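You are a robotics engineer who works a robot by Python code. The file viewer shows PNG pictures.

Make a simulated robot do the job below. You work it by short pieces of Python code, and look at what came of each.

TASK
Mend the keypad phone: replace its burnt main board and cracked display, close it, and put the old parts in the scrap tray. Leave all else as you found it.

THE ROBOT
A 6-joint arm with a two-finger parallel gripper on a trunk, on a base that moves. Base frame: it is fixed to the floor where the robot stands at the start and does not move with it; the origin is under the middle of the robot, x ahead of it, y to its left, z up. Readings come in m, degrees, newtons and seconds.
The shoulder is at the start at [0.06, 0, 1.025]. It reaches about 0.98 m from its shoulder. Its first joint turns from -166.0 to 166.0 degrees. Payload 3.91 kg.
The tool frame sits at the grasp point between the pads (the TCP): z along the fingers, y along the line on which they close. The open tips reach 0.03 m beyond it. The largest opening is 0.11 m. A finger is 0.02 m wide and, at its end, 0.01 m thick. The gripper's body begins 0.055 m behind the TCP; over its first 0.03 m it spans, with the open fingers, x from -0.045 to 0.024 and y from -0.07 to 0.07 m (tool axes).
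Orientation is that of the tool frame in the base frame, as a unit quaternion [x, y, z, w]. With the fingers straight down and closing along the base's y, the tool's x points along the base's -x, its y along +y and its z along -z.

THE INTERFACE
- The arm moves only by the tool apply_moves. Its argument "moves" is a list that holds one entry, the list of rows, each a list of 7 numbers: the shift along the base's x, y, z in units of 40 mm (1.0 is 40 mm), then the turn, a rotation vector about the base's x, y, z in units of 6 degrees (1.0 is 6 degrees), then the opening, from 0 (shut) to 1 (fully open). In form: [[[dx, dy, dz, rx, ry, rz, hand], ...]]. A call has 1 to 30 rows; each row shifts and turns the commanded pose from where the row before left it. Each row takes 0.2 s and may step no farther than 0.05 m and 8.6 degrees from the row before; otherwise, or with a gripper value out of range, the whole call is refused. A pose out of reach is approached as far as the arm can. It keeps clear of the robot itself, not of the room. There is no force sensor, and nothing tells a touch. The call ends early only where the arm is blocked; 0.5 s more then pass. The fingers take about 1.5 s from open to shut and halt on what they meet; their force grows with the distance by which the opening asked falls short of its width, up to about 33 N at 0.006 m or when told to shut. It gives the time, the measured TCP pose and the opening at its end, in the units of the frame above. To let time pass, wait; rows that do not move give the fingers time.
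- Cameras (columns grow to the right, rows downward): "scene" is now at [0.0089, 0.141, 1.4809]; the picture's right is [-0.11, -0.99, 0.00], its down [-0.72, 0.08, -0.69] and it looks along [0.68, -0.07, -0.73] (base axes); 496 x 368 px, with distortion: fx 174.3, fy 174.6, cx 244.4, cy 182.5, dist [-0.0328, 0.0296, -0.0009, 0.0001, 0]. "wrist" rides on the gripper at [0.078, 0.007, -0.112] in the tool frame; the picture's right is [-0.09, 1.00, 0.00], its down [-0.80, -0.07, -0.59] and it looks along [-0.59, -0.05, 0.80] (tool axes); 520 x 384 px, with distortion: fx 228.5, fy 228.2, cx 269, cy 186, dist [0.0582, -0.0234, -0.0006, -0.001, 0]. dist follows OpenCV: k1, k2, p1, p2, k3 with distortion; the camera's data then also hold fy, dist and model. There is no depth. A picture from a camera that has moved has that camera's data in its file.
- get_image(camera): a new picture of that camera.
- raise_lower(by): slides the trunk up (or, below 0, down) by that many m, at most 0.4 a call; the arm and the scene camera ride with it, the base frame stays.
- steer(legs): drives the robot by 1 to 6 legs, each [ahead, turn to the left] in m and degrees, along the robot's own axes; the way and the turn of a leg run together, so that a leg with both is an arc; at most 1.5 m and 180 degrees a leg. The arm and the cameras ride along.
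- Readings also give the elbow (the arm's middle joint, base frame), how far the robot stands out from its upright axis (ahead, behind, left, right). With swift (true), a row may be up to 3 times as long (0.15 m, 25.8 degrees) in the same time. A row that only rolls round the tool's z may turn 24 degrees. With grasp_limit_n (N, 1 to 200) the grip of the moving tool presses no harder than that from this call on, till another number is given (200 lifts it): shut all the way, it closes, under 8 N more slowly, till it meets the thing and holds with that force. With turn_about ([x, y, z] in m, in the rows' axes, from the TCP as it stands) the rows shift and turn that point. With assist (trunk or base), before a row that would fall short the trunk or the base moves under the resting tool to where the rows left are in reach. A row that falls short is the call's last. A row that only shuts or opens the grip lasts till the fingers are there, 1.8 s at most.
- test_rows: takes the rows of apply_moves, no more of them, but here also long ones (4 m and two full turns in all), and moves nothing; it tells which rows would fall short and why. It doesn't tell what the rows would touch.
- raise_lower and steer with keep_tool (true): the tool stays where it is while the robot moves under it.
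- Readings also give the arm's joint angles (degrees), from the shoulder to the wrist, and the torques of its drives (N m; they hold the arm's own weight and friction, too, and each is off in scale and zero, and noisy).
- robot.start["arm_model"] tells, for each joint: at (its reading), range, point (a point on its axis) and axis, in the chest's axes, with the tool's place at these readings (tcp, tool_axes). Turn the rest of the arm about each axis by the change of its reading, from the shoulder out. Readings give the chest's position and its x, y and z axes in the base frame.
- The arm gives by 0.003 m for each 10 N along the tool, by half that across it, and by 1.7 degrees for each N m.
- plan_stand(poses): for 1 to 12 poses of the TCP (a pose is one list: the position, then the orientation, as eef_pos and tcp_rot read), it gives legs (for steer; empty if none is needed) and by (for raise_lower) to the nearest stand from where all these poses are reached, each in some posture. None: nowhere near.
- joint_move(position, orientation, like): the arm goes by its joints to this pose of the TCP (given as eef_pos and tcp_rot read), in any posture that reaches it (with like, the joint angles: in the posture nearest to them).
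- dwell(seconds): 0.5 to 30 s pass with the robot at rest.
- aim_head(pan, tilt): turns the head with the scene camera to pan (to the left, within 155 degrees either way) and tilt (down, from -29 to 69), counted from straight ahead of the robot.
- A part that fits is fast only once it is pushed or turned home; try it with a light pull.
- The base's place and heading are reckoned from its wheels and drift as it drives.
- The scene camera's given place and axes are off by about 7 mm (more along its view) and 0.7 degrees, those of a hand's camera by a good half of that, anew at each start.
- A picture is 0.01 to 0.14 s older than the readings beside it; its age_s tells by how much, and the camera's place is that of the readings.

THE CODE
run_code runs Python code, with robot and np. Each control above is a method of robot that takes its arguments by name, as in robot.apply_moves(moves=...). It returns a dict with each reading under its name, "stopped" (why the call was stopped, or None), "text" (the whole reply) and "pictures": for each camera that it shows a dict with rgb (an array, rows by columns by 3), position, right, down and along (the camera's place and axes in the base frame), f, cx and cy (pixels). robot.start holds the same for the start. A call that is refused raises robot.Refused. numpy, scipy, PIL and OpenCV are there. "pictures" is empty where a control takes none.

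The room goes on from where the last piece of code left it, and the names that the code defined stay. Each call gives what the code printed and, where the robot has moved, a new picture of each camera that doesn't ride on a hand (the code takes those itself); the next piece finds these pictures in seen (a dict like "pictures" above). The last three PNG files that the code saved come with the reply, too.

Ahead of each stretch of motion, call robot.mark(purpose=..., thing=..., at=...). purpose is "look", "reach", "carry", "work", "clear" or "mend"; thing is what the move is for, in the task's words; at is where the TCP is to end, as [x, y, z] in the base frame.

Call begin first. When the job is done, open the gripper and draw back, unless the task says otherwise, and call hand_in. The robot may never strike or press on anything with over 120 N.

Request:
begin()

```text
The code runs in /workdir/runs/start0.
time_s: 0.0
eef_pos: [0.4333, -0.2257, 0.9698]
tcp_rot: [0.0, 1.0, 0.0, -0.001]
width: 0.11
joint angles: [31.2, 15.3, 0.0, 118.0, 0.0, 46.7, -31.2]
joint torques: [0.65, -11.58, -0.57, -3.92, -0.04, 0.21, -0.25]
elbow: [0.1801, -0.0762, 1.4002]
trunk travel left (down, up): [-0.45, 0.16]
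robot x, y, heading: [0.003, -0.0007, 0.2]
stands out: [0.493, 0.26, 0.263, 0.297]
chest position: [0.0001, -0.0004, 1.0248]
chest axes: [[1.0, 0.0001, -0.0001], [-0.0001, 1.0, 0.0], [0.0001, 0.0, 1.0]]
head pan, tilt: [-6.0, 46.5]
at 0 s; pictures: scene
```

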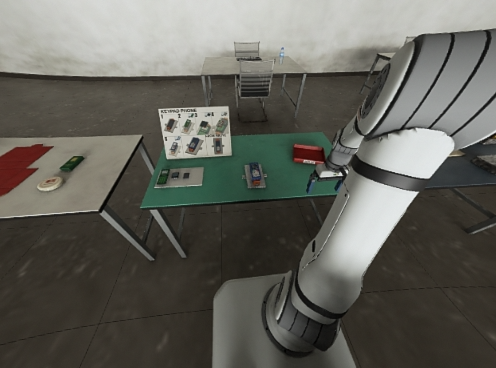

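```python
import json, cv2
from PIL import Image
s=robot.start
for k,v in s.items():
    if k not in('pictures',): print(k, v)
p=s['pictures']
for k,v in p.items():
    print(k,{a:b for a,b in v.items() if a!='rgb'})
im=p['scene']['rgb']
Image.fromarray(im[95:215,135:345]).resize((1260,720),Image.BICUBIC).save('a.png')
w=robot.get_image(camera='wrist')
print(w.keys())
print({a:b for a,b in w['pictures']['wrist'].items() if a!='rgb'})
Image.fromarray(w['pictures']['wrist']['rgb']).resize((1040,768),Image.BICUBIC).save('w.png')
```

```text
stopped None
text time_s: 0.0
eef_pos: [0.4333, -0.2257, 0.9698]
tcp_rot: [0.0, 1.0, 0.0, -0.001]
width: 0.11
joint angles: [31.2, 15.3, 0.0, 118.0, 0.0, 46.7, -31.2]
joint torques: [0.65, -11.58, -0.57, -3.92, -0.04, 0.21, -0.25]
elbow: [0.1801, -0.0762, 1.4002]
trunk travel left (down, up): [-0.45, 0.16]
robot x, y, heading: [0.003, -0.0007, 0.2]
stands out: [0.493, 0.26, 0.263, 0.297]
chest position: [0.0001, -0.0004, 1.0248]
chest axes: [[1.0, 0.0001, -0.0001], [-0.0001, 1.0, 0.0], [0.0001, 0.0, 1.0]]
head pan, tilt: [-6.0, 46.5]
time_s 0.0
eef_pos [0.4333, -0.2257, 0.9698]
tcp_rot [0.0, 1.0, 0.0, -0.001]
width 0.11
joint angles [31.2, 15.3, 0.0, 118.0, 0.0, 46.7, -31.2]
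joint torques [0.65, -11.58, -0.57, -3.92, -0.04, 0.21, -0.25]
elbow [0.1801, -0.0762, 1.4002]
trunk travel left (down, up) [-0.45, 0.16]
robot x, y, heading [0.003, -0.0007, 0.2]
stands out [0.493, 0.26, 0.263, 0.297]
chest position [0.0001, -0.0004, 1.0248]
chest axes [[1.0, 0.0001, -0.0001], [-0.0001, 1.0, 0.0], [0.0001, 0.0, 1.0]]
head pan, tilt [-6.0, 46.5]
arm_model {'at': [31.22, 15.27, 0.0, 118.03, -0.01, 46.7, -31.22], 'range': [[-164.0, 164.0], [-84.0, 118.0], [0.0, 0.0], [2.0, 147.0], [-164.0, 164.0], [-115.0, 115.0], [-172.0, 172.0]], 'point': [[0.0599, 0.0, -0.1598], [0.0599, 0.0, 0.0002], [0.0869, -0.0164, 0.1159], [0.1811, -0.0735, 0.3761], [0.277, -0.1316, 0.3224], [0.4336, -0.2265, 0.1499], [0.4336, -0.2266, 0.0799]], 'axis': [[0.0001, 0.0, -1.0], [0.5184, 0.8551, 0.0], [0.0, 0.0, 0.0], [0.5184, 0.8551, 0.0], [0.6224, -0.3773, -0.6857], [0.5183, 0.8552, -0.0001], [0.0, -0.0001, -1.0]], 'slides': [False, False, False, False, False, False, False], 'tcp': [0.4336, -0.2266, -0.0551], 'tool_axes': [[-1.0, -0.0001, 0.0], [-0.0001, 1.0, -0.0001], [0.0, -0.0001, -1.0]]}
scene {'position': array([0.0089, 0.141 , 1.4809]), 'right': array([-0.1052, -0.9945,  0.    ]), 'down': array([-0.7212,  0.0763, -0.6885]), 'along': array([ 0.6846, -0.0724, -0.7253]), 'f': 174.3, 'cx': 244.4, 'cy': 182.5, 'fy': 174.6, 'dist': array([-0.0328,  0.0296, -0.0009,  0.0001,  0.    ]), 'model': 'radial', 'age_s': 0.071}
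wrist {'position': array([ 0.3562, -0.2207,  1.0818]), 'right': array([ 8.86e-02,  9.96e-01, -5.00e-04]), 'down': array([ 0.8009, -0.071 ,  0.5947]), 'along': array([ 0.5923, -0.053 , -0.804 ]), 'f': 228.5, 'cx': 269.0, 'cy': 186.0, 'fy': 228.2, 'dist': array([ 0.0582, -0.0234, -0.0006, -0.001 ,  0.    ]), 'model': 'radial', 'age_s': 0.085}
dict_keys(['stopped', 'text', 'taken', 'pictures'])
{'position': array([ 0.3562, -0.2207,  1.0818]), 'right': array([ 8.86e-02,  9.96e-01, -5.00e-04]), 'down': array([ 0.8009, -0.071 ,  0.5947]), 'along': array([ 0.5923, -0.053 , -0.804 ]), 'f': 228.5, 'cx': 269.0, 'cy': 186.0, 'fy': 228.2, 'dist': array([ 0.0582, -0.0234, -0.0006, -0.001 ,  0.    ]), 'model': 'radial', 'age_s': 0.085}
at 0 s; pictures: a.png, w.png
```

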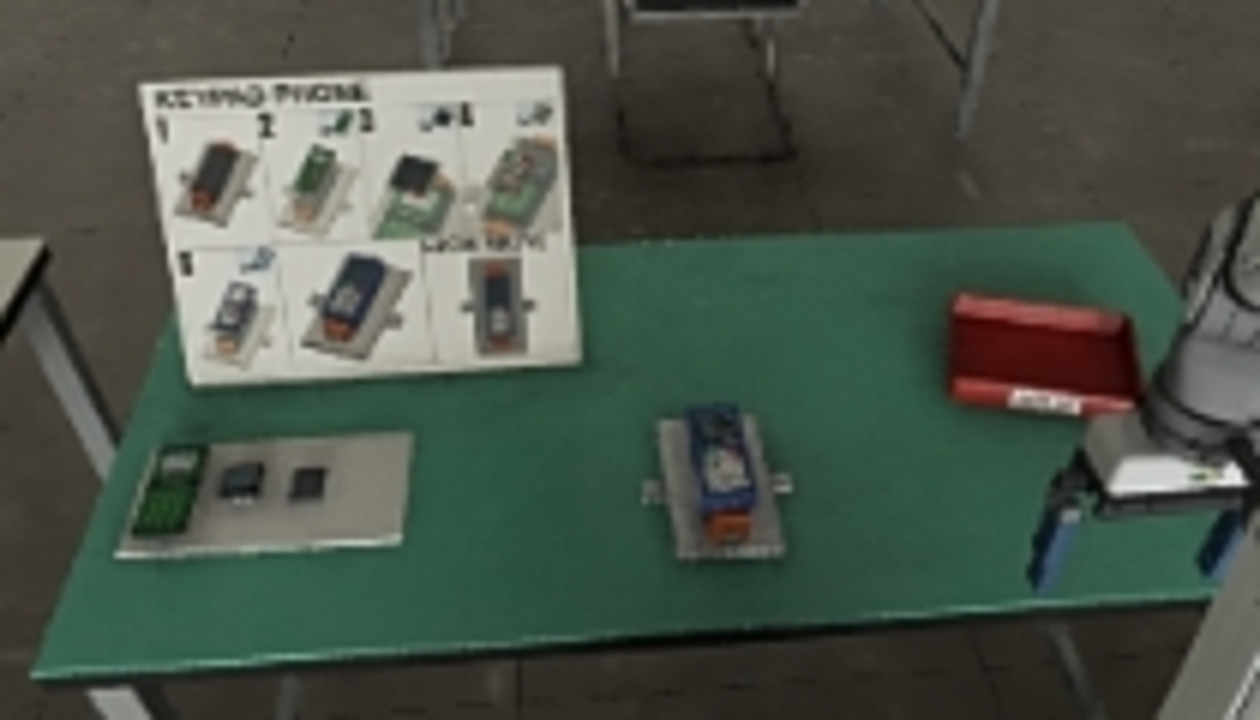

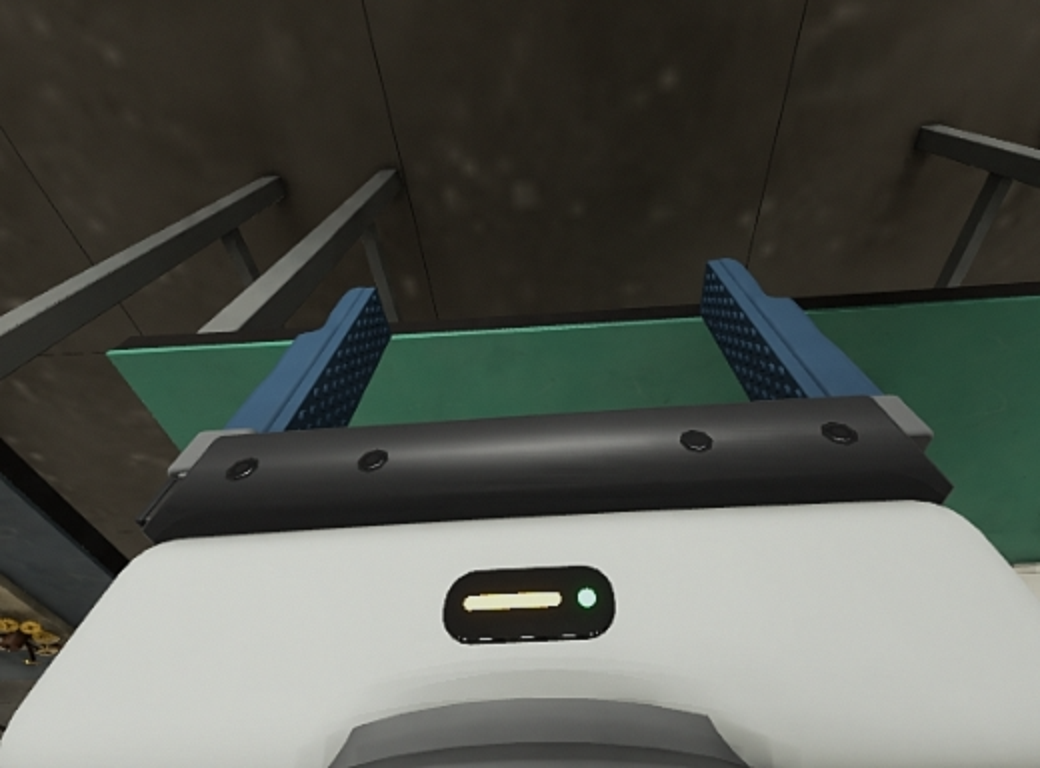

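```python
from scipy.spatial.transform import Rotation as Rot
from scipy.optimize import least_squares
def K(c): return np.array([[c['f'],0,c['cx']],[0,c['fy'],c['cy']],[0,0,1.]])
def Rm(c): return np.array([c['right'],c['down'],c['along']],float).T
def ray(c,u,v):
    n=cv2.undistortPoints(np.array([[[u,v]]],float),K(c),np.array(c['dist'],float))[0,0]
    d=Rm(c)@np.array([n[0],n[1],1.]); return d/np.linalg.norm(d)
def hit(c,u,v,z):
    d=ray(c,u,v); o=np.array(c['position']); return o+d*(z-o[2])/d[2]
def proj(c,P):
    P=np.atleast_2d(np.array(P,float)); q=(P-np.array(c['position']))@Rm(c)
    return cv2.projectPoints(q,np.zeros(3),np.zeros(3),K(c),np.array(c['dist'],float))[0][:,0]
def tri(obs):
    A=np.zeros((3,3));b=np.zeros(3)
    for c,u,v in obs:
        d=ray(c,u,v);M=np.eye(3)-np.outer(d,d);A+=M;b+=M@np.array(c['position'])
    P=np.linalg.solve(A,b); return P,[np.round(proj(c,P)[0]-[u,v],1) for c,u,v in obs]
np.set_printoptions(precision=4,suppress=True)
S0=p['scene'];W0=w['pictures']['wrist']
def cr(x,y): return (135+(x+.5)/6-.5,95+(y+.5)/6-.5)
for z in (0.7,0.74,0.78,0.82):
    print(z,'scene edge',hit(S0,*cr(35,676),z),hit(S0,*cr(1200,593),z),'wrist',hit(W0,54,175.5,z),hit(W0,500,148,z))
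print('leg',hit(S0,184,257,0))
for n,q in dict(phone=(725,480),matL=(118,553),matR=(403,540),matFR=(413,433),tray=(1040,350),cardBL=(192,385),cardBR=(582,362),tabFR=(1125,222)).items():
    print(n,hit(S0,*cr(*q),0.75))
```

```text
0.7 scene edge [0.6197 0.6499 0.7   ] [ 0.6023 -0.4538  0.7   ] wrist [ 0.5755 -0.6603  0.7   ] [0.5897 0.1756 0.7   ]
0.74 scene edge [0.5885 0.6239 0.74  ] [ 0.5719 -0.4234  0.74  ] wrist [ 0.5525 -0.6143  0.74  ] [0.5652 0.1341 0.74  ]
0.78 scene edge [0.5572 0.5978 0.78  ] [ 0.5415 -0.3929  0.78  ] wrist [ 0.5295 -0.5682  0.78  ] [0.5408 0.0926 0.78  ]
0.82 scene edge [0.5259 0.5717 0.82  ] [ 0.5111 -0.3624  0.82  ] wrist [ 0.5065 -0.5222  0.82  ] [0.5163 0.051  0.82  ]
leg [0.6045 0.5873 0.    ]
phone [ 0.7572 -0.0051  0.75  ]
matL [0.7193 0.5815 0.75  ]
matR [0.7081 0.3127 0.75  ]
matFR [0.8626 0.3118 0.75  ]
tray [ 0.9326 -0.3989  0.75  ]
cardBL [0.9703 0.5621 0.75  ]
cardBR [0.9649 0.1276 0.75  ]
tabFR [ 1.1943 -0.6142  0.75  ]
at 0 s; pictures: none, as the robot has not moved
```

```python
qd=[0,1,0,0]
r=robot.plan_stand(poses=[[0.75,0.53,0.80]+qd,[0.9,-0.38,0.86]+qd,[0.73,0,0.8]+qd,[0.75,0.53,0.95]+qd])
print(r['text'])
robot.mark(purpose='reach',thing='keypad phone',at=[0.663,-0.226,0.97])
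r=robot.steer(legs=[[0.23,0]])
print(r['text'])
S1=robot.get_image(camera='scene')['pictures']['scene']
W1=robot.get_image(camera='wrist')['pictures']['wrist']
Image.fromarray(S1['rgb'][90:270,100:370]).resize((1350,900),Image.BICUBIC).save('a.png')
Image.fromarray(W1['rgb'][::-1,::-1]).resize((1040,768),Image.BICUBIC).save('w.png')
```

```text
legs: [[0.375, 0.0]]
by: 0.0
time_s: 2.1
eef_pos: [0.6661, -0.2267, 0.9696]
tcp_rot: [0.0, 1.0, 0.0, -0.001]
width: 0.11
joint angles: [31.2, 15.3, 0.0, 118.0, 0.0, 46.7, -31.2]
joint torques: [0.8, -11.53, -0.56, -3.8, 0.02, 0.02, -0.28]
elbow: [0.4159, -0.0729, 1.3999]
trunk travel left (down, up): [-0.45, 0.16]
robot x, y, heading: [0.2287, 0.0025, -0.0]
stands out: [0.493, 0.26, 0.263, 0.297]
chest position: [0.2341, 0.0006, 1.0256]
chest axes: [[1.0, -0.0001, 0.0003], [0.0001, 1.0, 0.0], [-0.0003, 0.0, 1.0]]
head pan, tilt: [-6.0, 46.5]
at 2 s; pictures: scene, a.png, w.png
```

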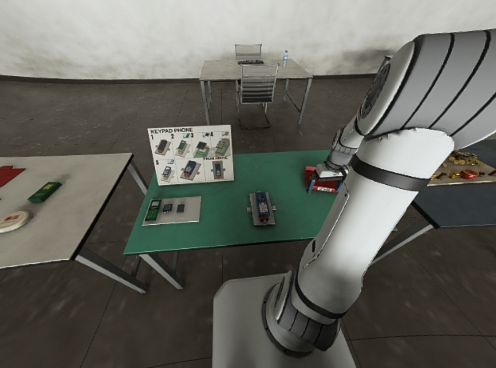

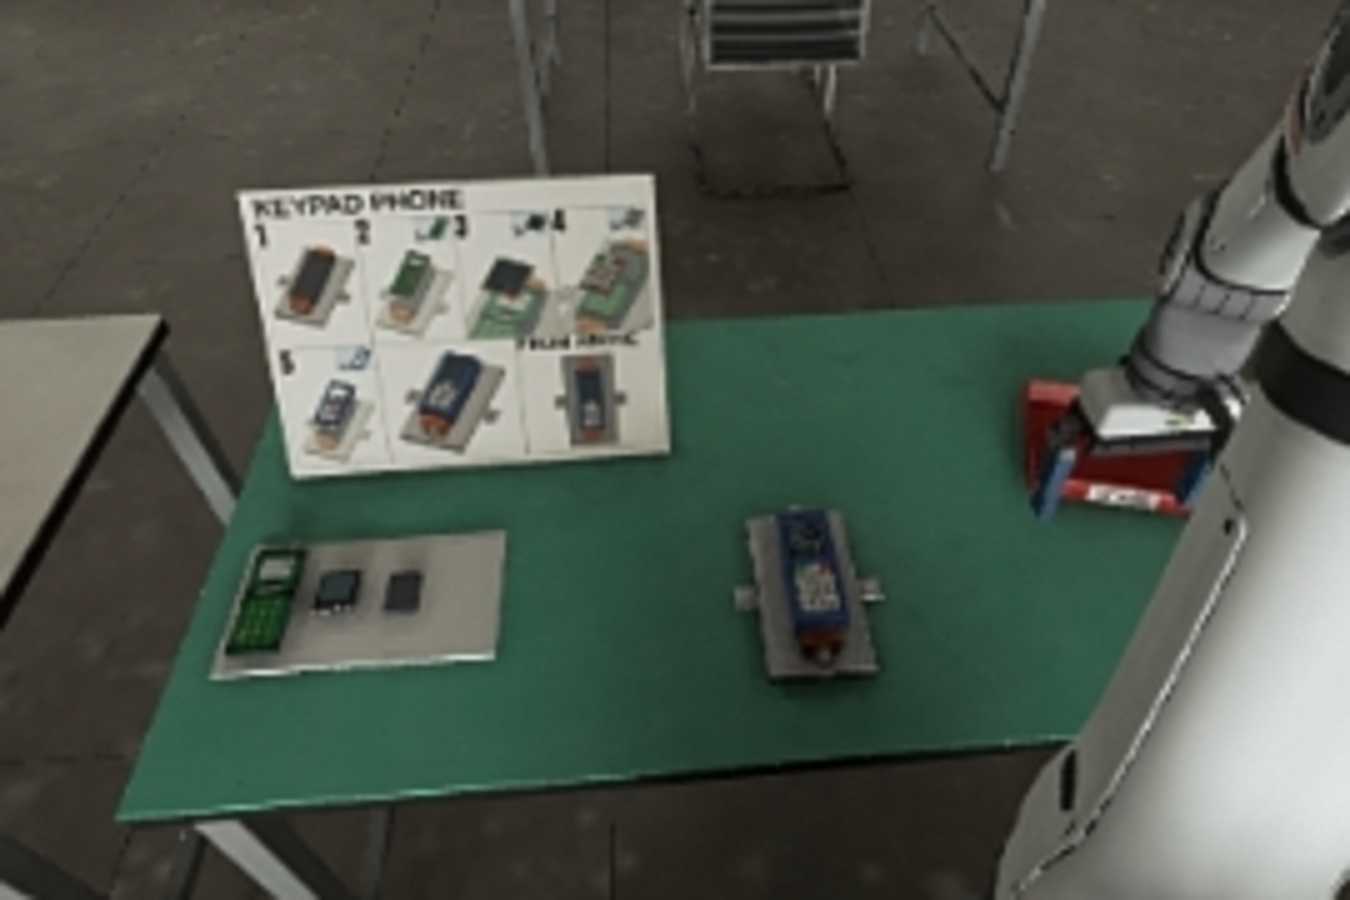

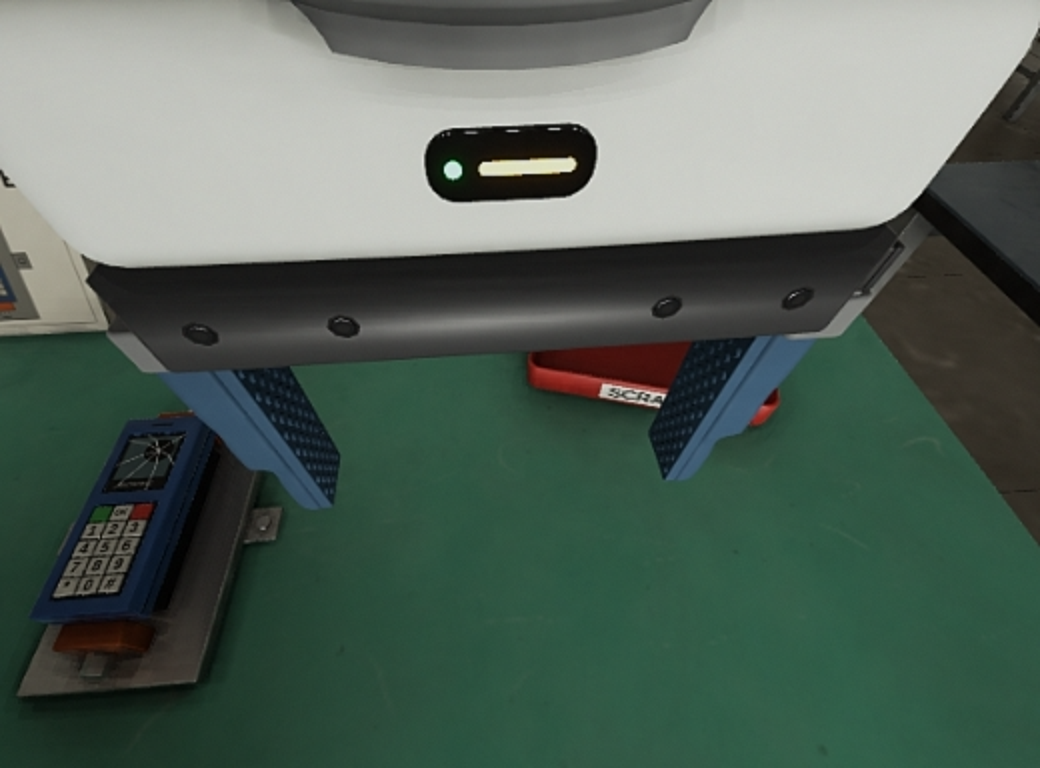

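```python
def c1(x,y): return (100+(x+.5)/5-.5,90+(y+.5)/5-.5)
def wf(x,y): return (519-((x+.5)/2-.5),383-((y+.5)/2-.5))
pts={'tabNL':[(S0,*cr(33,677)),(S1,*c1(118,820))],
'matNL':[(S0,*cr(116,554)),(S1,*c1(211,678))],
'matNR':[(S0,*cr(403,540)),(S1,*c1(495,657))],
'matFR':[(S0,*cr(413,433)),(S1,*c1(505,531))],
'cardBL':[(S0,*cr(192,385)),(S1,*c1(294,478))],
'cardBR':[(S0,*cr(582,362)),(S1,*c1(670,452)),(W1,*wf(107,329))],
'cardTL':[(S0,*cr(140,83)),(S1,*c1(239,191))],
'cardTR':[(S0,*cr(560,67)),(S1,*c1(653,175))],
'jigNL':[(S0,*cr(677,556)),(S1,*c1(769,675)),(W1,*wf(18,692))],
'jigNR':[(S0,*cr(785,552)),(S1,*c1(878,670)),(W1,*wf(197,681))],
'boltR':[(S0,*cr(783,483)),(S1,*c1(872,589)),(W1,*wf(263,522))],
'phNR':[(S1,*c1(846,623)),(W1,*wf(126,613))],
'phFL':[(S1,*c1(778,513)),(W1,*wf(129,421))],
}
for k,o in pts.items(): print(k,*tri(o))
Image.fromarray(W1['rgb'][::-1,::-1][190:360,0:170]).resize((1020,1020),Image.BICUBIC).save('w.png')
```

```text
tabNL [0.5736 0.6132 0.7575] [array([0.1, 0. ]), array([-0.1, -0. ])]
matNL [0.688  0.5632 0.7804] [array([0.3, 0.1]), array([-0.3, -0.1])]
matNR [0.6922 0.3092 0.7666] [array([-0.1,  0. ]), array([ 0.1, -0. ])]
matFR [0.8484 0.31   0.7624] [array([-0.2, -0. ]), array([0.2, 0. ])]
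cardBL [0.9433 0.5499 0.7703] [array([0.1, 0. ]), array([-0.1, -0. ])]
cardBR [0.9459 0.1284 0.7598] [array([-0. ,  0.6]), array([0.2, 0.5]), array([1. , 3.4])]
cardTL [1.1166 0.5567 1.024 ] [array([0., 0.]), array([-0., -0.])]
cardTR [1.0805 0.1276 1.0352] [array([ 0.2, -0. ]), array([-0.2,  0. ])]
jigNL [0.6436 0.0554 0.765 ] [array([0.3, 0.5]), array([0.4, 0.8]), array([2.6, 5.3])]
jigNR [ 0.6388 -0.0451  0.765 ] [array([0.5, 0.3]), array([0.2, 0.6]), array([2.6, 4.4])]
boltR [ 0.7325 -0.0604  0.7612] [array([0.3, 0.4]), array([0.1, 0.4]), array([1.5, 2.8])]
phNR [ 0.6693 -0.018   0.8005] [array([0.3, 0.7]), array([1. , 3.3])]
phFL [0.8    0.0265 0.8052] [array([0.2, 1.1]), array([0.7, 3.9])]
at 2 s; pictures: w.png
```

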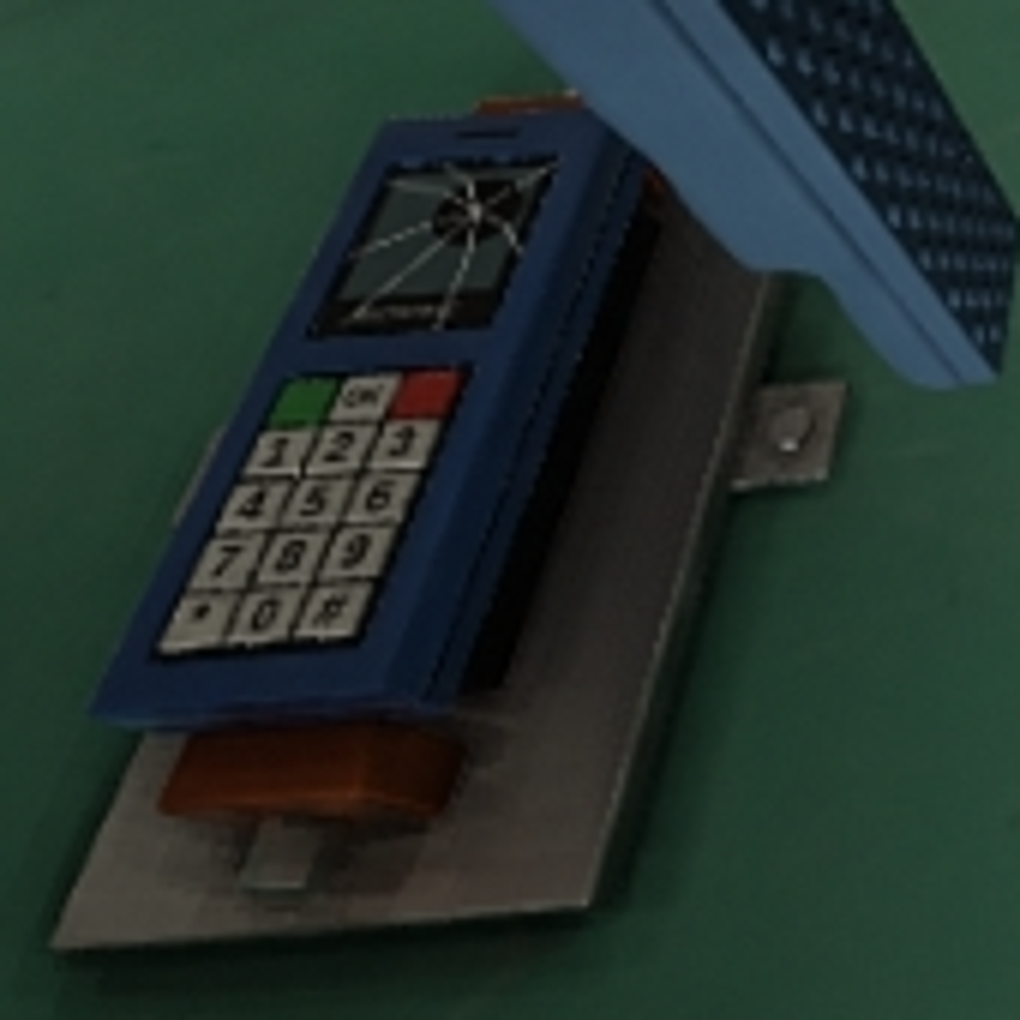

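```python
from scipy.spatial.transform import Slerp
RD=Rot.from_quat([0,1,0,0])
def ori(yaw=0,tilt=0,roll=0):
    return Rot.from_euler('z',yaw,degrees=True)*Rot.from_euler('y',-tilt,degrees=True)*Rot.from_euler('x',roll,degrees=True)*RD
ST={'p':np.array(r['eef_pos']),'R':Rot.from_quat(r['tcp_rot']),'g':1.0,'last':r}
LOG=[]
def mkrows(way,v=0.04,wdeg=6.5,ease=True):
    # way: list of (pos,R,grip) ; flowing path through them
    P=[ST['p']];Rs=[ST['R']];G=[ST['g']]
    for q in way:
        P.append(np.array(q[0],float) if q[0] is not None else P[-1])
        Rs.append(q[1] if len(q)>1 and q[1] is not None else Rs[-1])
        G.append(q[2] if len(q)>2 and q[2] is not None else G[-1])
    L=[max(np.linalg.norm(P[i+1]-P[i])/v,np.degrees((Rs[i+1]*Rs[i].inv()).magnitude())/wdeg,1e-3) for i in range(len(P)-1)]
    T=np.r_[0,np.cumsum(L)];tot=T[-1]
    if ease and tot>2:
        n=int(np.ceil(tot+1.0)); wt=np.ones(n); wt[0]=0.6; wt[-1]=0.4
    else:
        n=max(1,int(np.ceil(tot))); wt=np.ones(n)
    ts=np.cumsum(wt)/wt.sum()*tot; ts[-1]=tot
    sl=Slerp(T,Rot.concatenate(Rs));P=np.array(P)
    rows=[];pp=P[0];pr=Rs[0]
    for t in ts:
        pn=np.array([np.interp(t,T,P[:,k]) for k in range(3)]);rn=sl([min(t,tot)])[0]
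        rows.append([*((pn-pp)/0.04),*(np.degrees((rn*pr.inv()).as_rotvec())/6),float(np.interp(t,T,G))]);pp,pr=pn,rn
    return [[float(x) for x in rw] for rw in rows],(pp,pr,G[-1])
def show(r):
    Rr=Rot.from_quat(r['tcp_rot'])
    print('t',r['time_s'],'pos',r['eef_pos'],'err mm',np.round((np.array(r['eef_pos'])-ST['p'])*1000,1),'rot err',np.round(np.degrees((Rr*ST['R'].inv()).as_rotvec()),2),'w',r['width'],'stop',r['stopped'],'tq',r['joint torques'])
def go(*way,v=0.04,wdeg=6.5,ease=True,hold=0,**kw):
    rows,end=mkrows(way,v,wdeg,ease)
    rows+=[[0,0,0,0,0,0,rows[-1][6]]]*hold
    for i in range(0,len(rows),30):
        r=robot.apply_moves(moves=[rows[i:i+30]],**kw)
        if r['stopped']: break
    ST['p'],ST['R'],ST['g']=end;ST['last']=r
    show(r);LOG.append(r['text'])
    if r['stopped']:
        print(r['text']);ST['p']=np.array(r['eef_pos']);ST['R']=Rot.from_quat(r['tcp_rot'])
    return r
def test(*way,**kw):
    rows,end=mkrows(way,**kw); print(len(rows),robot.test_rows(moves=[rows[:30]])['text'])
PIC={}
def snap(name,cam='wrist',n=1):
    c=robot.get_image(camera=cam)['pictures'][cam]
    if n>1:
        acc=c['rgb'].astype(float)
        for i in range(n-1): acc+=robot.get_image(camera=cam)['pictures'][cam]['rgb']
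        c=dict(c);c['rgb']=(acc/n).round().astype(np.uint8)
    c=dict(c);c['tcp']=np.array(ST['last']['eef_pos']);c['tR']=Rot.from_quat(ST['last']['tcp_rot']);c['cam']=cam
    PIC[name]=c;return c
def view(c,fn='w.png',box=None,s=2,gam=1.0):
    # wrist pictures are shown turned by 180 deg; box in the turned picture's pixels (x0,y0,x1,y1)
    im=c['rgb'][::-1,::-1] if c.get('cam','wrist')=='wrist' else c['rgb']
    if box: im=im[box[1]:box[3],box[0]:box[2]]
    im=(255*(im/255.)**gam).astype(np.uint8)
    Image.fromarray(im).resize((im.shape[1]*s,im.shape[0]*s),Image.BICUBIC).save(fn)
test(([0.72,0,0.94],ori()),([0.90,0.333,1.0],ori(0,44)))
robot.mark(purpose='look',thing='keypad phone, on the way to its guide card',at=[0.72,0,0.94])
r=go(([0.72,0,0.94],ori()))
print(r['pictures'].keys())
c=snap('ph0');view(c,gam=0.8);view(c,'a.png',(180,170,330,384),5,0.7)
```

```text
17 every row is in reach
t 3.9 pos [0.7213, 0.0018, 0.9389] err mm [ 1.3  1.8 -1.1] rot err [-0.11  0.11  0.  ] w 0.11 stop None tq [-0.19, -11.15, -0.52, -4.04, 0.03, 0.08, -0.28]
dict_keys([])
at 4 s; pictures: scene, w.png, a.png
```

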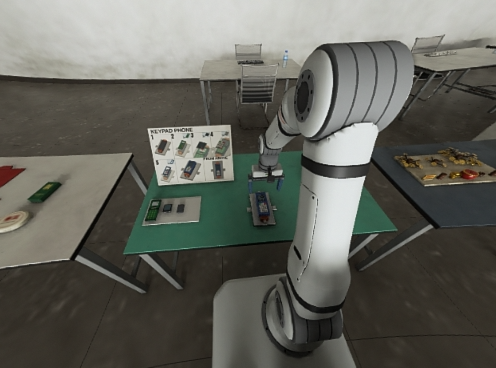

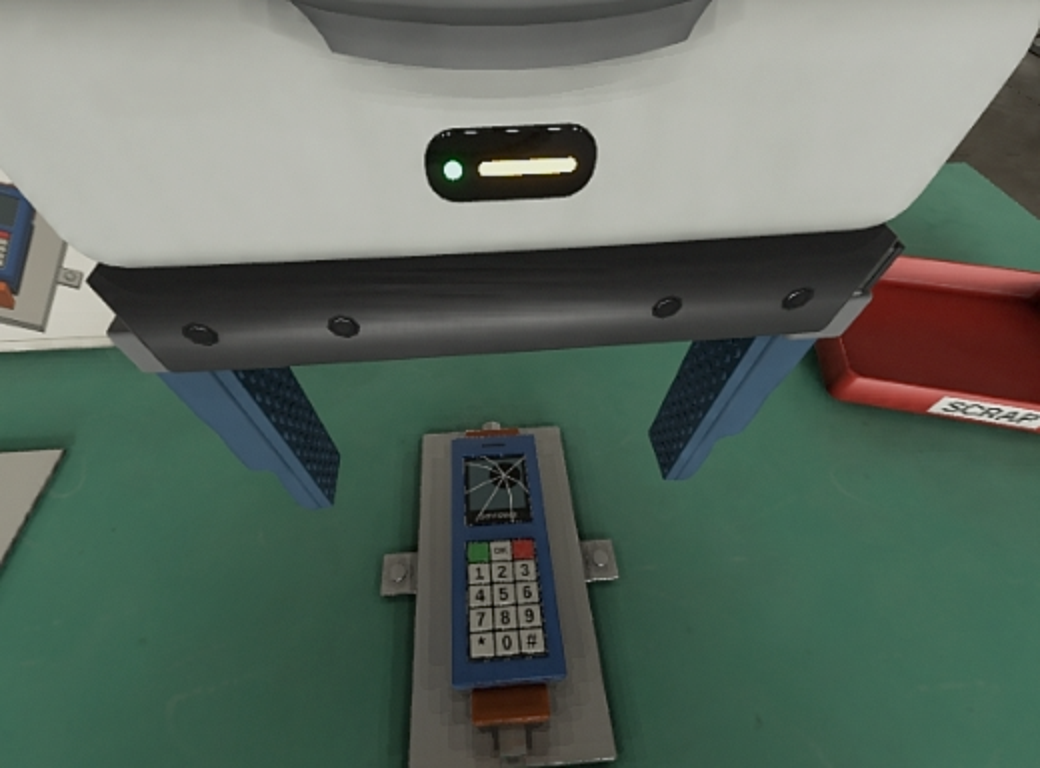

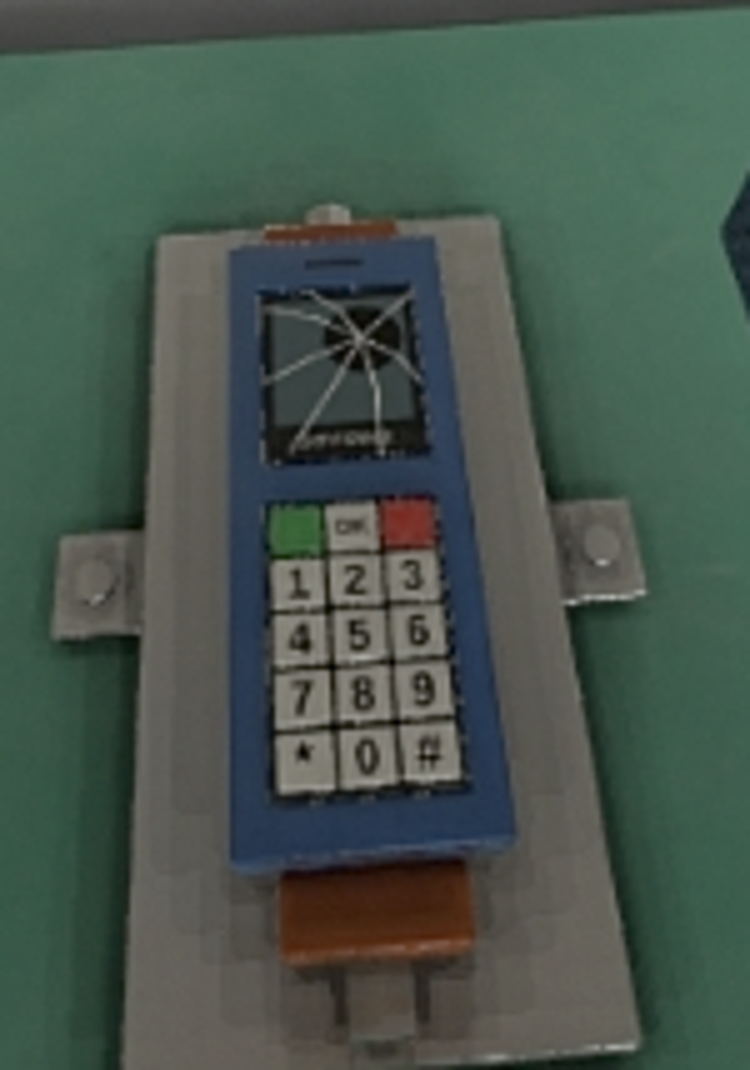

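```python
robot.mark(purpose='look',thing='spare parts and the guide card of the keypad phone',at=[0.91,0.335,0.99])
r=go(([0.775,0.335,0.95],ori(0,3)))
c=snap('mat0');view(c,'a.png',None,2,0.8)
r=go(([0.91,0.335,0.99],ori(0,44)))
c=snap('card0');view(c,'w.png',(60,150,460,384),3,1.0)
```

```text
t 6.4 pos [0.7769, 0.3357, 0.9498] err mm [ 1.9  0.7 -0.2] rot err [-0.34  0.25 -0.24] w 0.11 stop None tq [0.43, -17.62, -0.44, -4.5, 0.05, 0.02, -0.29]
t 8.5 pos [0.9122, 0.3349, 0.9909] err mm [ 2.2 -0.1  0.9] rot err [ 0.09  0.21 -0.21] w 0.11 stop None tq [0.53, -18.01, -0.47, -4.72, -0.43, -0.08, -0.21]
at 8 s; pictures: scene, a.png, w.png
```

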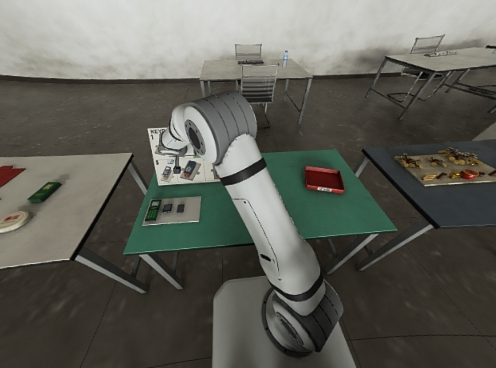

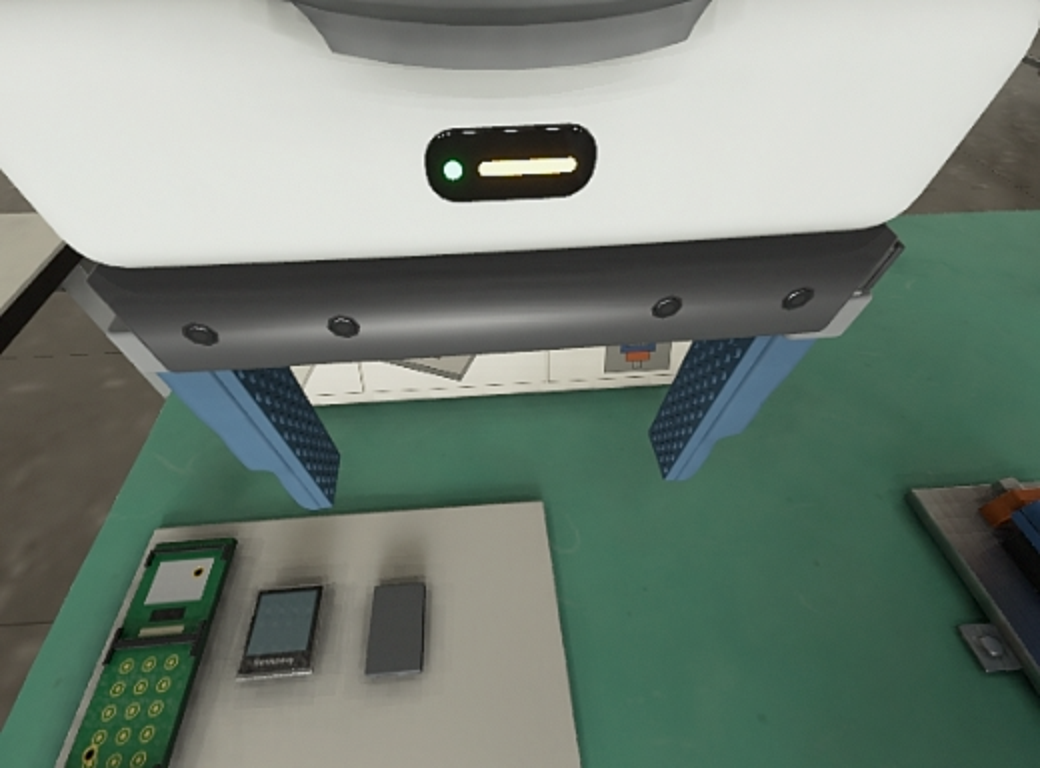

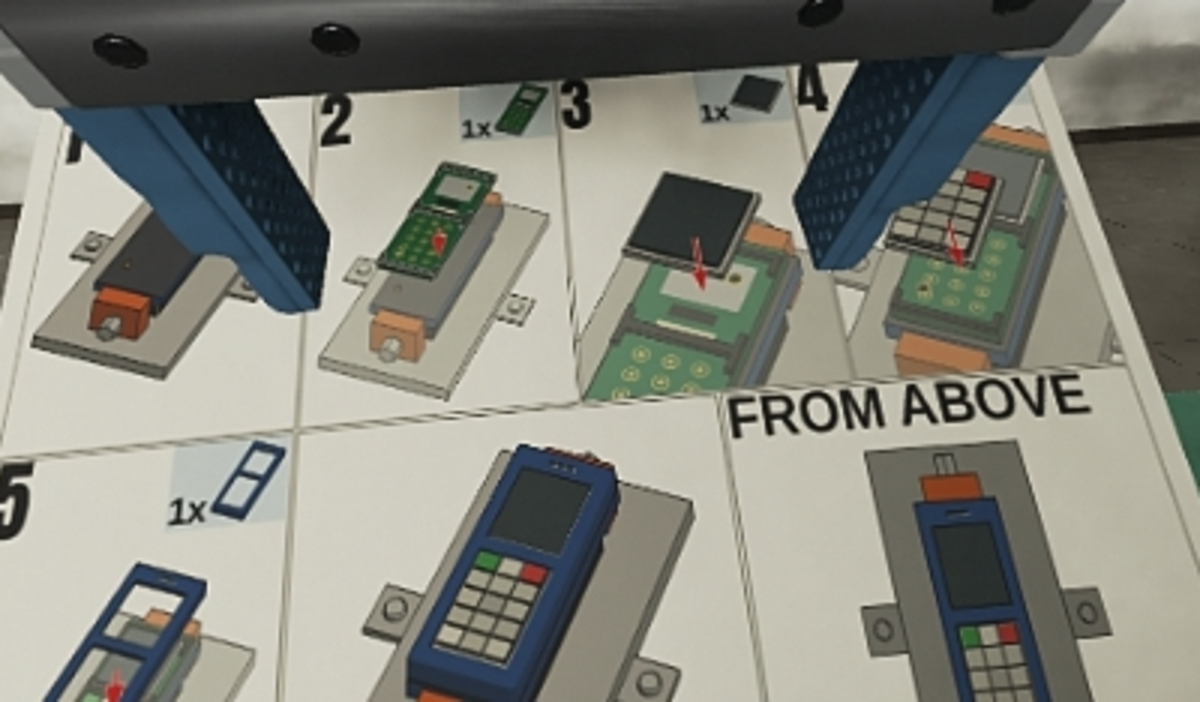

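```python
c=snap('card0',n=4)
view(c,'a.png',(150,170,440,300),5,1.0)
view(c,'w.png',(0,150,260,384),4,1.0)
view(PIC['mat0'],'b.png',(20,250,230,384),6,0.8)
```

```text
at 8 s; pictures: a.png, w.png, b.png
```

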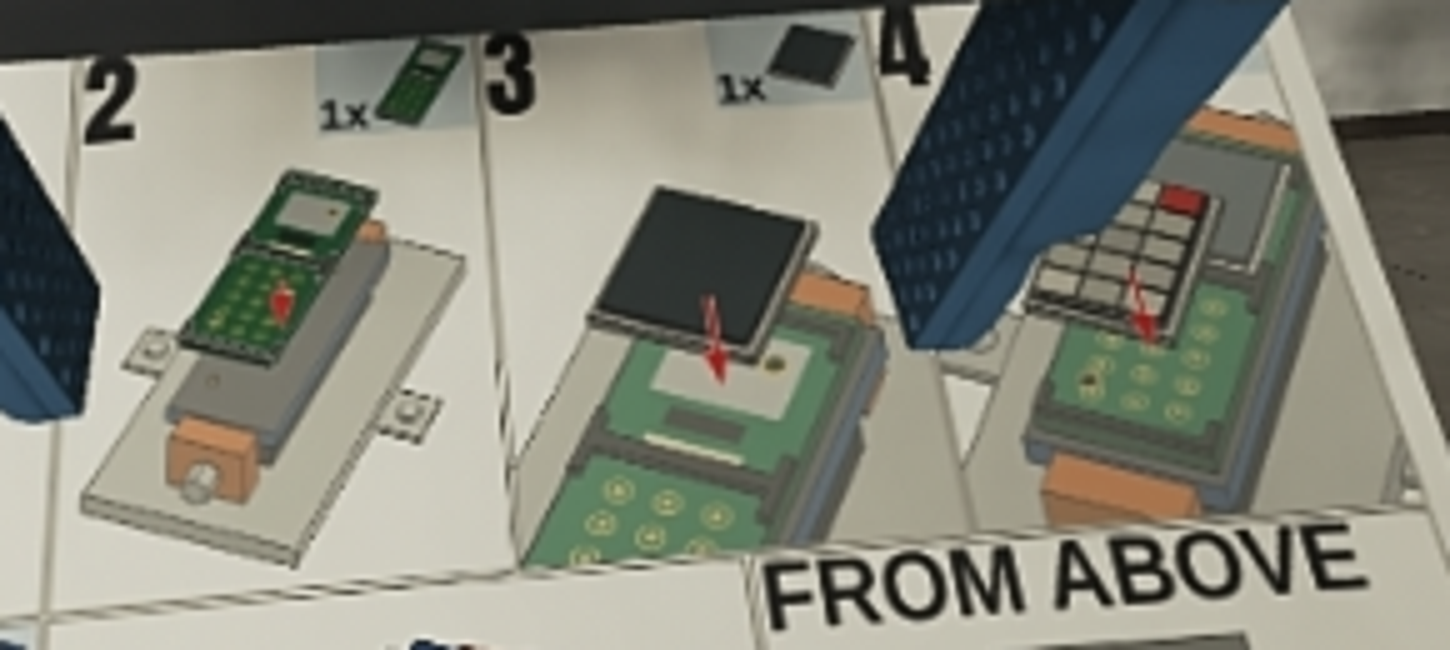

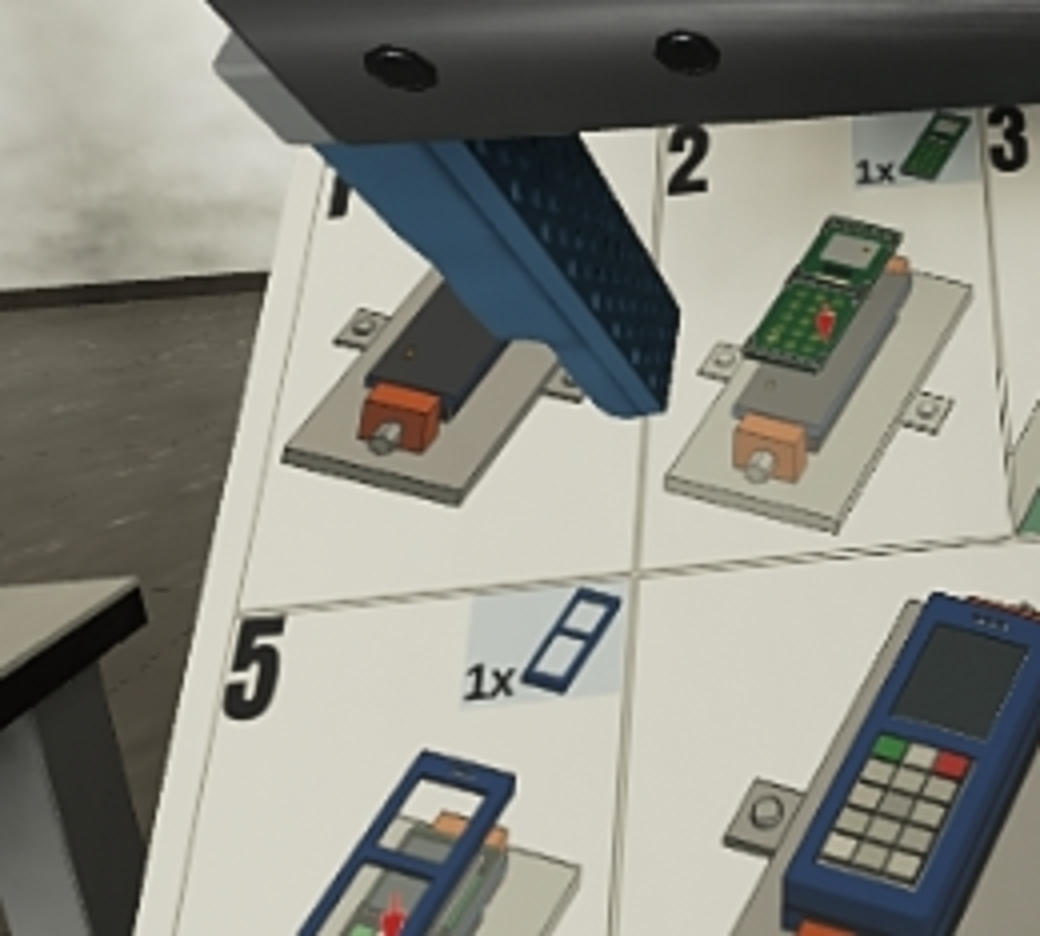

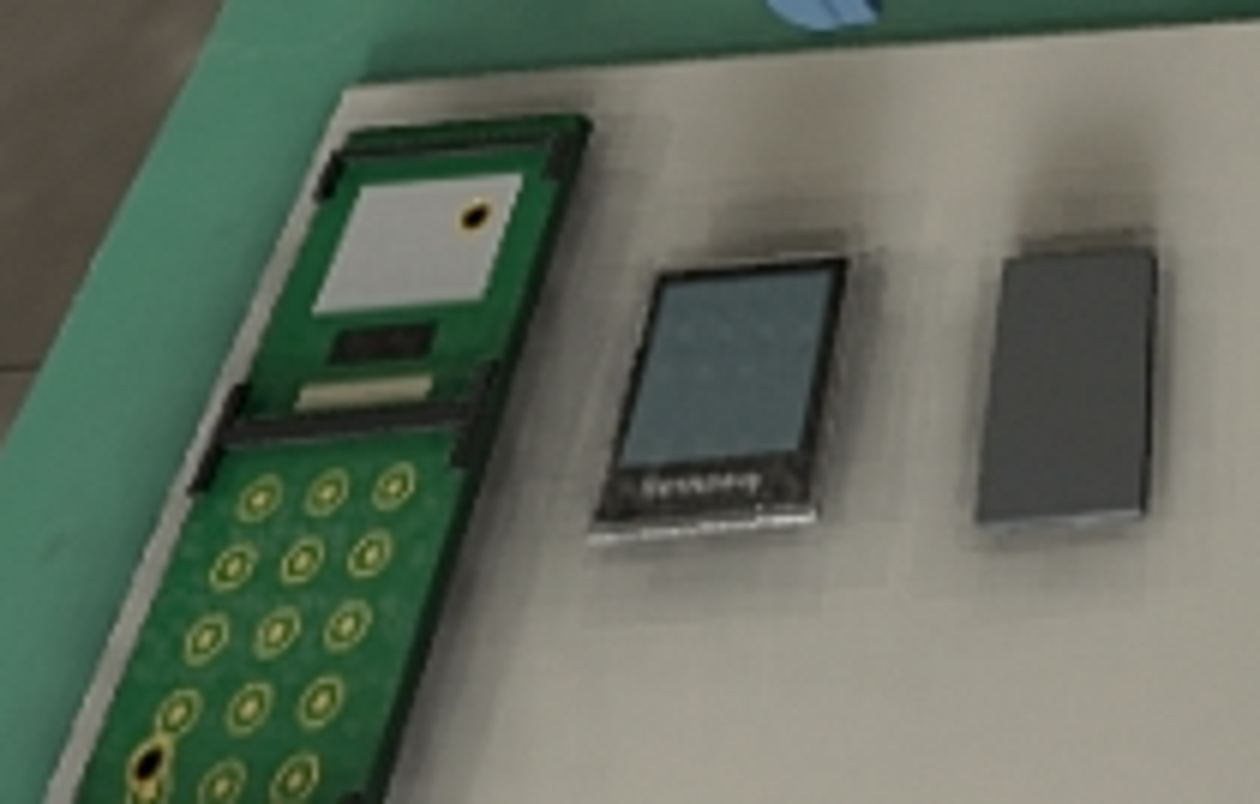

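```python
from PIL import ImageDraw
def zoom(c,fn,box,s=8,gam=0.8,pts=None,grid=10,segs=None):
    # turned-picture coordinates (pixel centres), with tick marks
    flip=c.get('cam','wrist')=='wrist'
    im=c['rgb'][::-1,::-1] if flip else c['rgb']
    im=(255*(im[box[1]:box[3],box[0]:box[2]]/255.)**gam).astype(np.uint8)
    I=Image.fromarray(im).resize((im.shape[1]*s,im.shape[0]*s),Image.BICUBIC);d=ImageDraw.Draw(I)
    X=lambda x:(x-box[0]+.5)*s-.5; Y=lambda y:(y-box[1]+.5)*s-.5
    if grid:
        for x in range(-(-box[0]//grid)*grid,box[2],grid): d.line([X(x),0,X(x),8],fill='yellow');d.text((X(x)+2,8),str(x),fill='yellow')
        for y in range(-(-box[1]//grid)*grid,box[3],grid): d.line([0,Y(y),8,Y(y)],fill='yellow');d.text((10,Y(y)-5),str(y),fill='yellow')
    if pts is not None:
        for x,y in pts: d.line([X(x)-4,Y(y),X(x)+4,Y(y)],fill='magenta');d.line([X(x),Y(y)-4,X(x),Y(y)+4],fill='magenta')
    if segs is not None:
        for sg in segs: d.line([(X(x),Y(y)) for x,y in sg],fill='magenta')
    if fn: I.save(fn)
    return I
def F(uv): return np.array([519,383])-np.array(uv,float)
c=PIC['mat0']
W1['cam']='wrist';W1['tcp']=np.array([0.6661,-0.2267,0.9696]);W1['tR']=Rot.from_quat([0,1,0,-0.001]);PIC['W1']=W1
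for n,q in PIC.items():
    print(n,q['tR'].inv().apply(q['position']-q['tcp']),np.round((q['tR'].inv().as_matrix()@Rm(q)).T.ravel(),4))
T=np.array([[x,y,z] for x in(-.01,.01) for y in(-.055,.055) for z in(0.03,0.0)]+[[.01,.065,.03],[.01,-.065,.03]])
uv=F(proj(c,c['tcp']+c['tR'].apply(T)))
print(np.c_[T,uv])
zoom(c,'a.png',(100,175,190,265),10,0.7,uv);zoom(c,'b.png',(310,160,400,250),10,0.7,uv)
```

```text
ph0 [ 0.0775  0.0053 -0.1125] [-0.0882  0.9961  0.0003 -0.7999 -0.0707 -0.5961 -0.5936 -0.0529  0.803 ]
mat0 [ 0.0776  0.0068 -0.1112] [-0.0867  0.9962 -0.002  -0.8013 -0.0709 -0.594  -0.592  -0.0498  0.8044]
card0 [ 0.0778  0.0055 -0.1109] [-0.0894  0.996  -0.0006 -0.8012 -0.0722 -0.5941 -0.5918 -0.0527  0.8044]
W1 [ 0.076   0.0062 -0.1111] [-0.088   0.9961  0.0011 -0.7998 -0.07   -0.5961 -0.5937 -0.0533  0.8029]
[[ -0.01    -0.055    0.03   324.1254 209.6977]
 [ -0.01    -0.055    0.     336.5901 183.4425]
 [ -0.01     0.055    0.03   172.0241 221.1149]
 [ -0.01     0.055    0.     158.2471 195.8389]
 [  0.01    -0.055    0.03   332.4981 234.259 ]
 [  0.01    -0.055    0.     347.5478 210.0923]
 [  0.01     0.055    0.03   168.3574 247.4795]
 [  0.01     0.055    0.     152.6703 224.7919]
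 [  0.01     0.065    0.03   152.614  248.8676]
 [  0.01    -0.065    0.03   347.1014 233.1956]]
at 8 s; pictures: a.png, b.png
```

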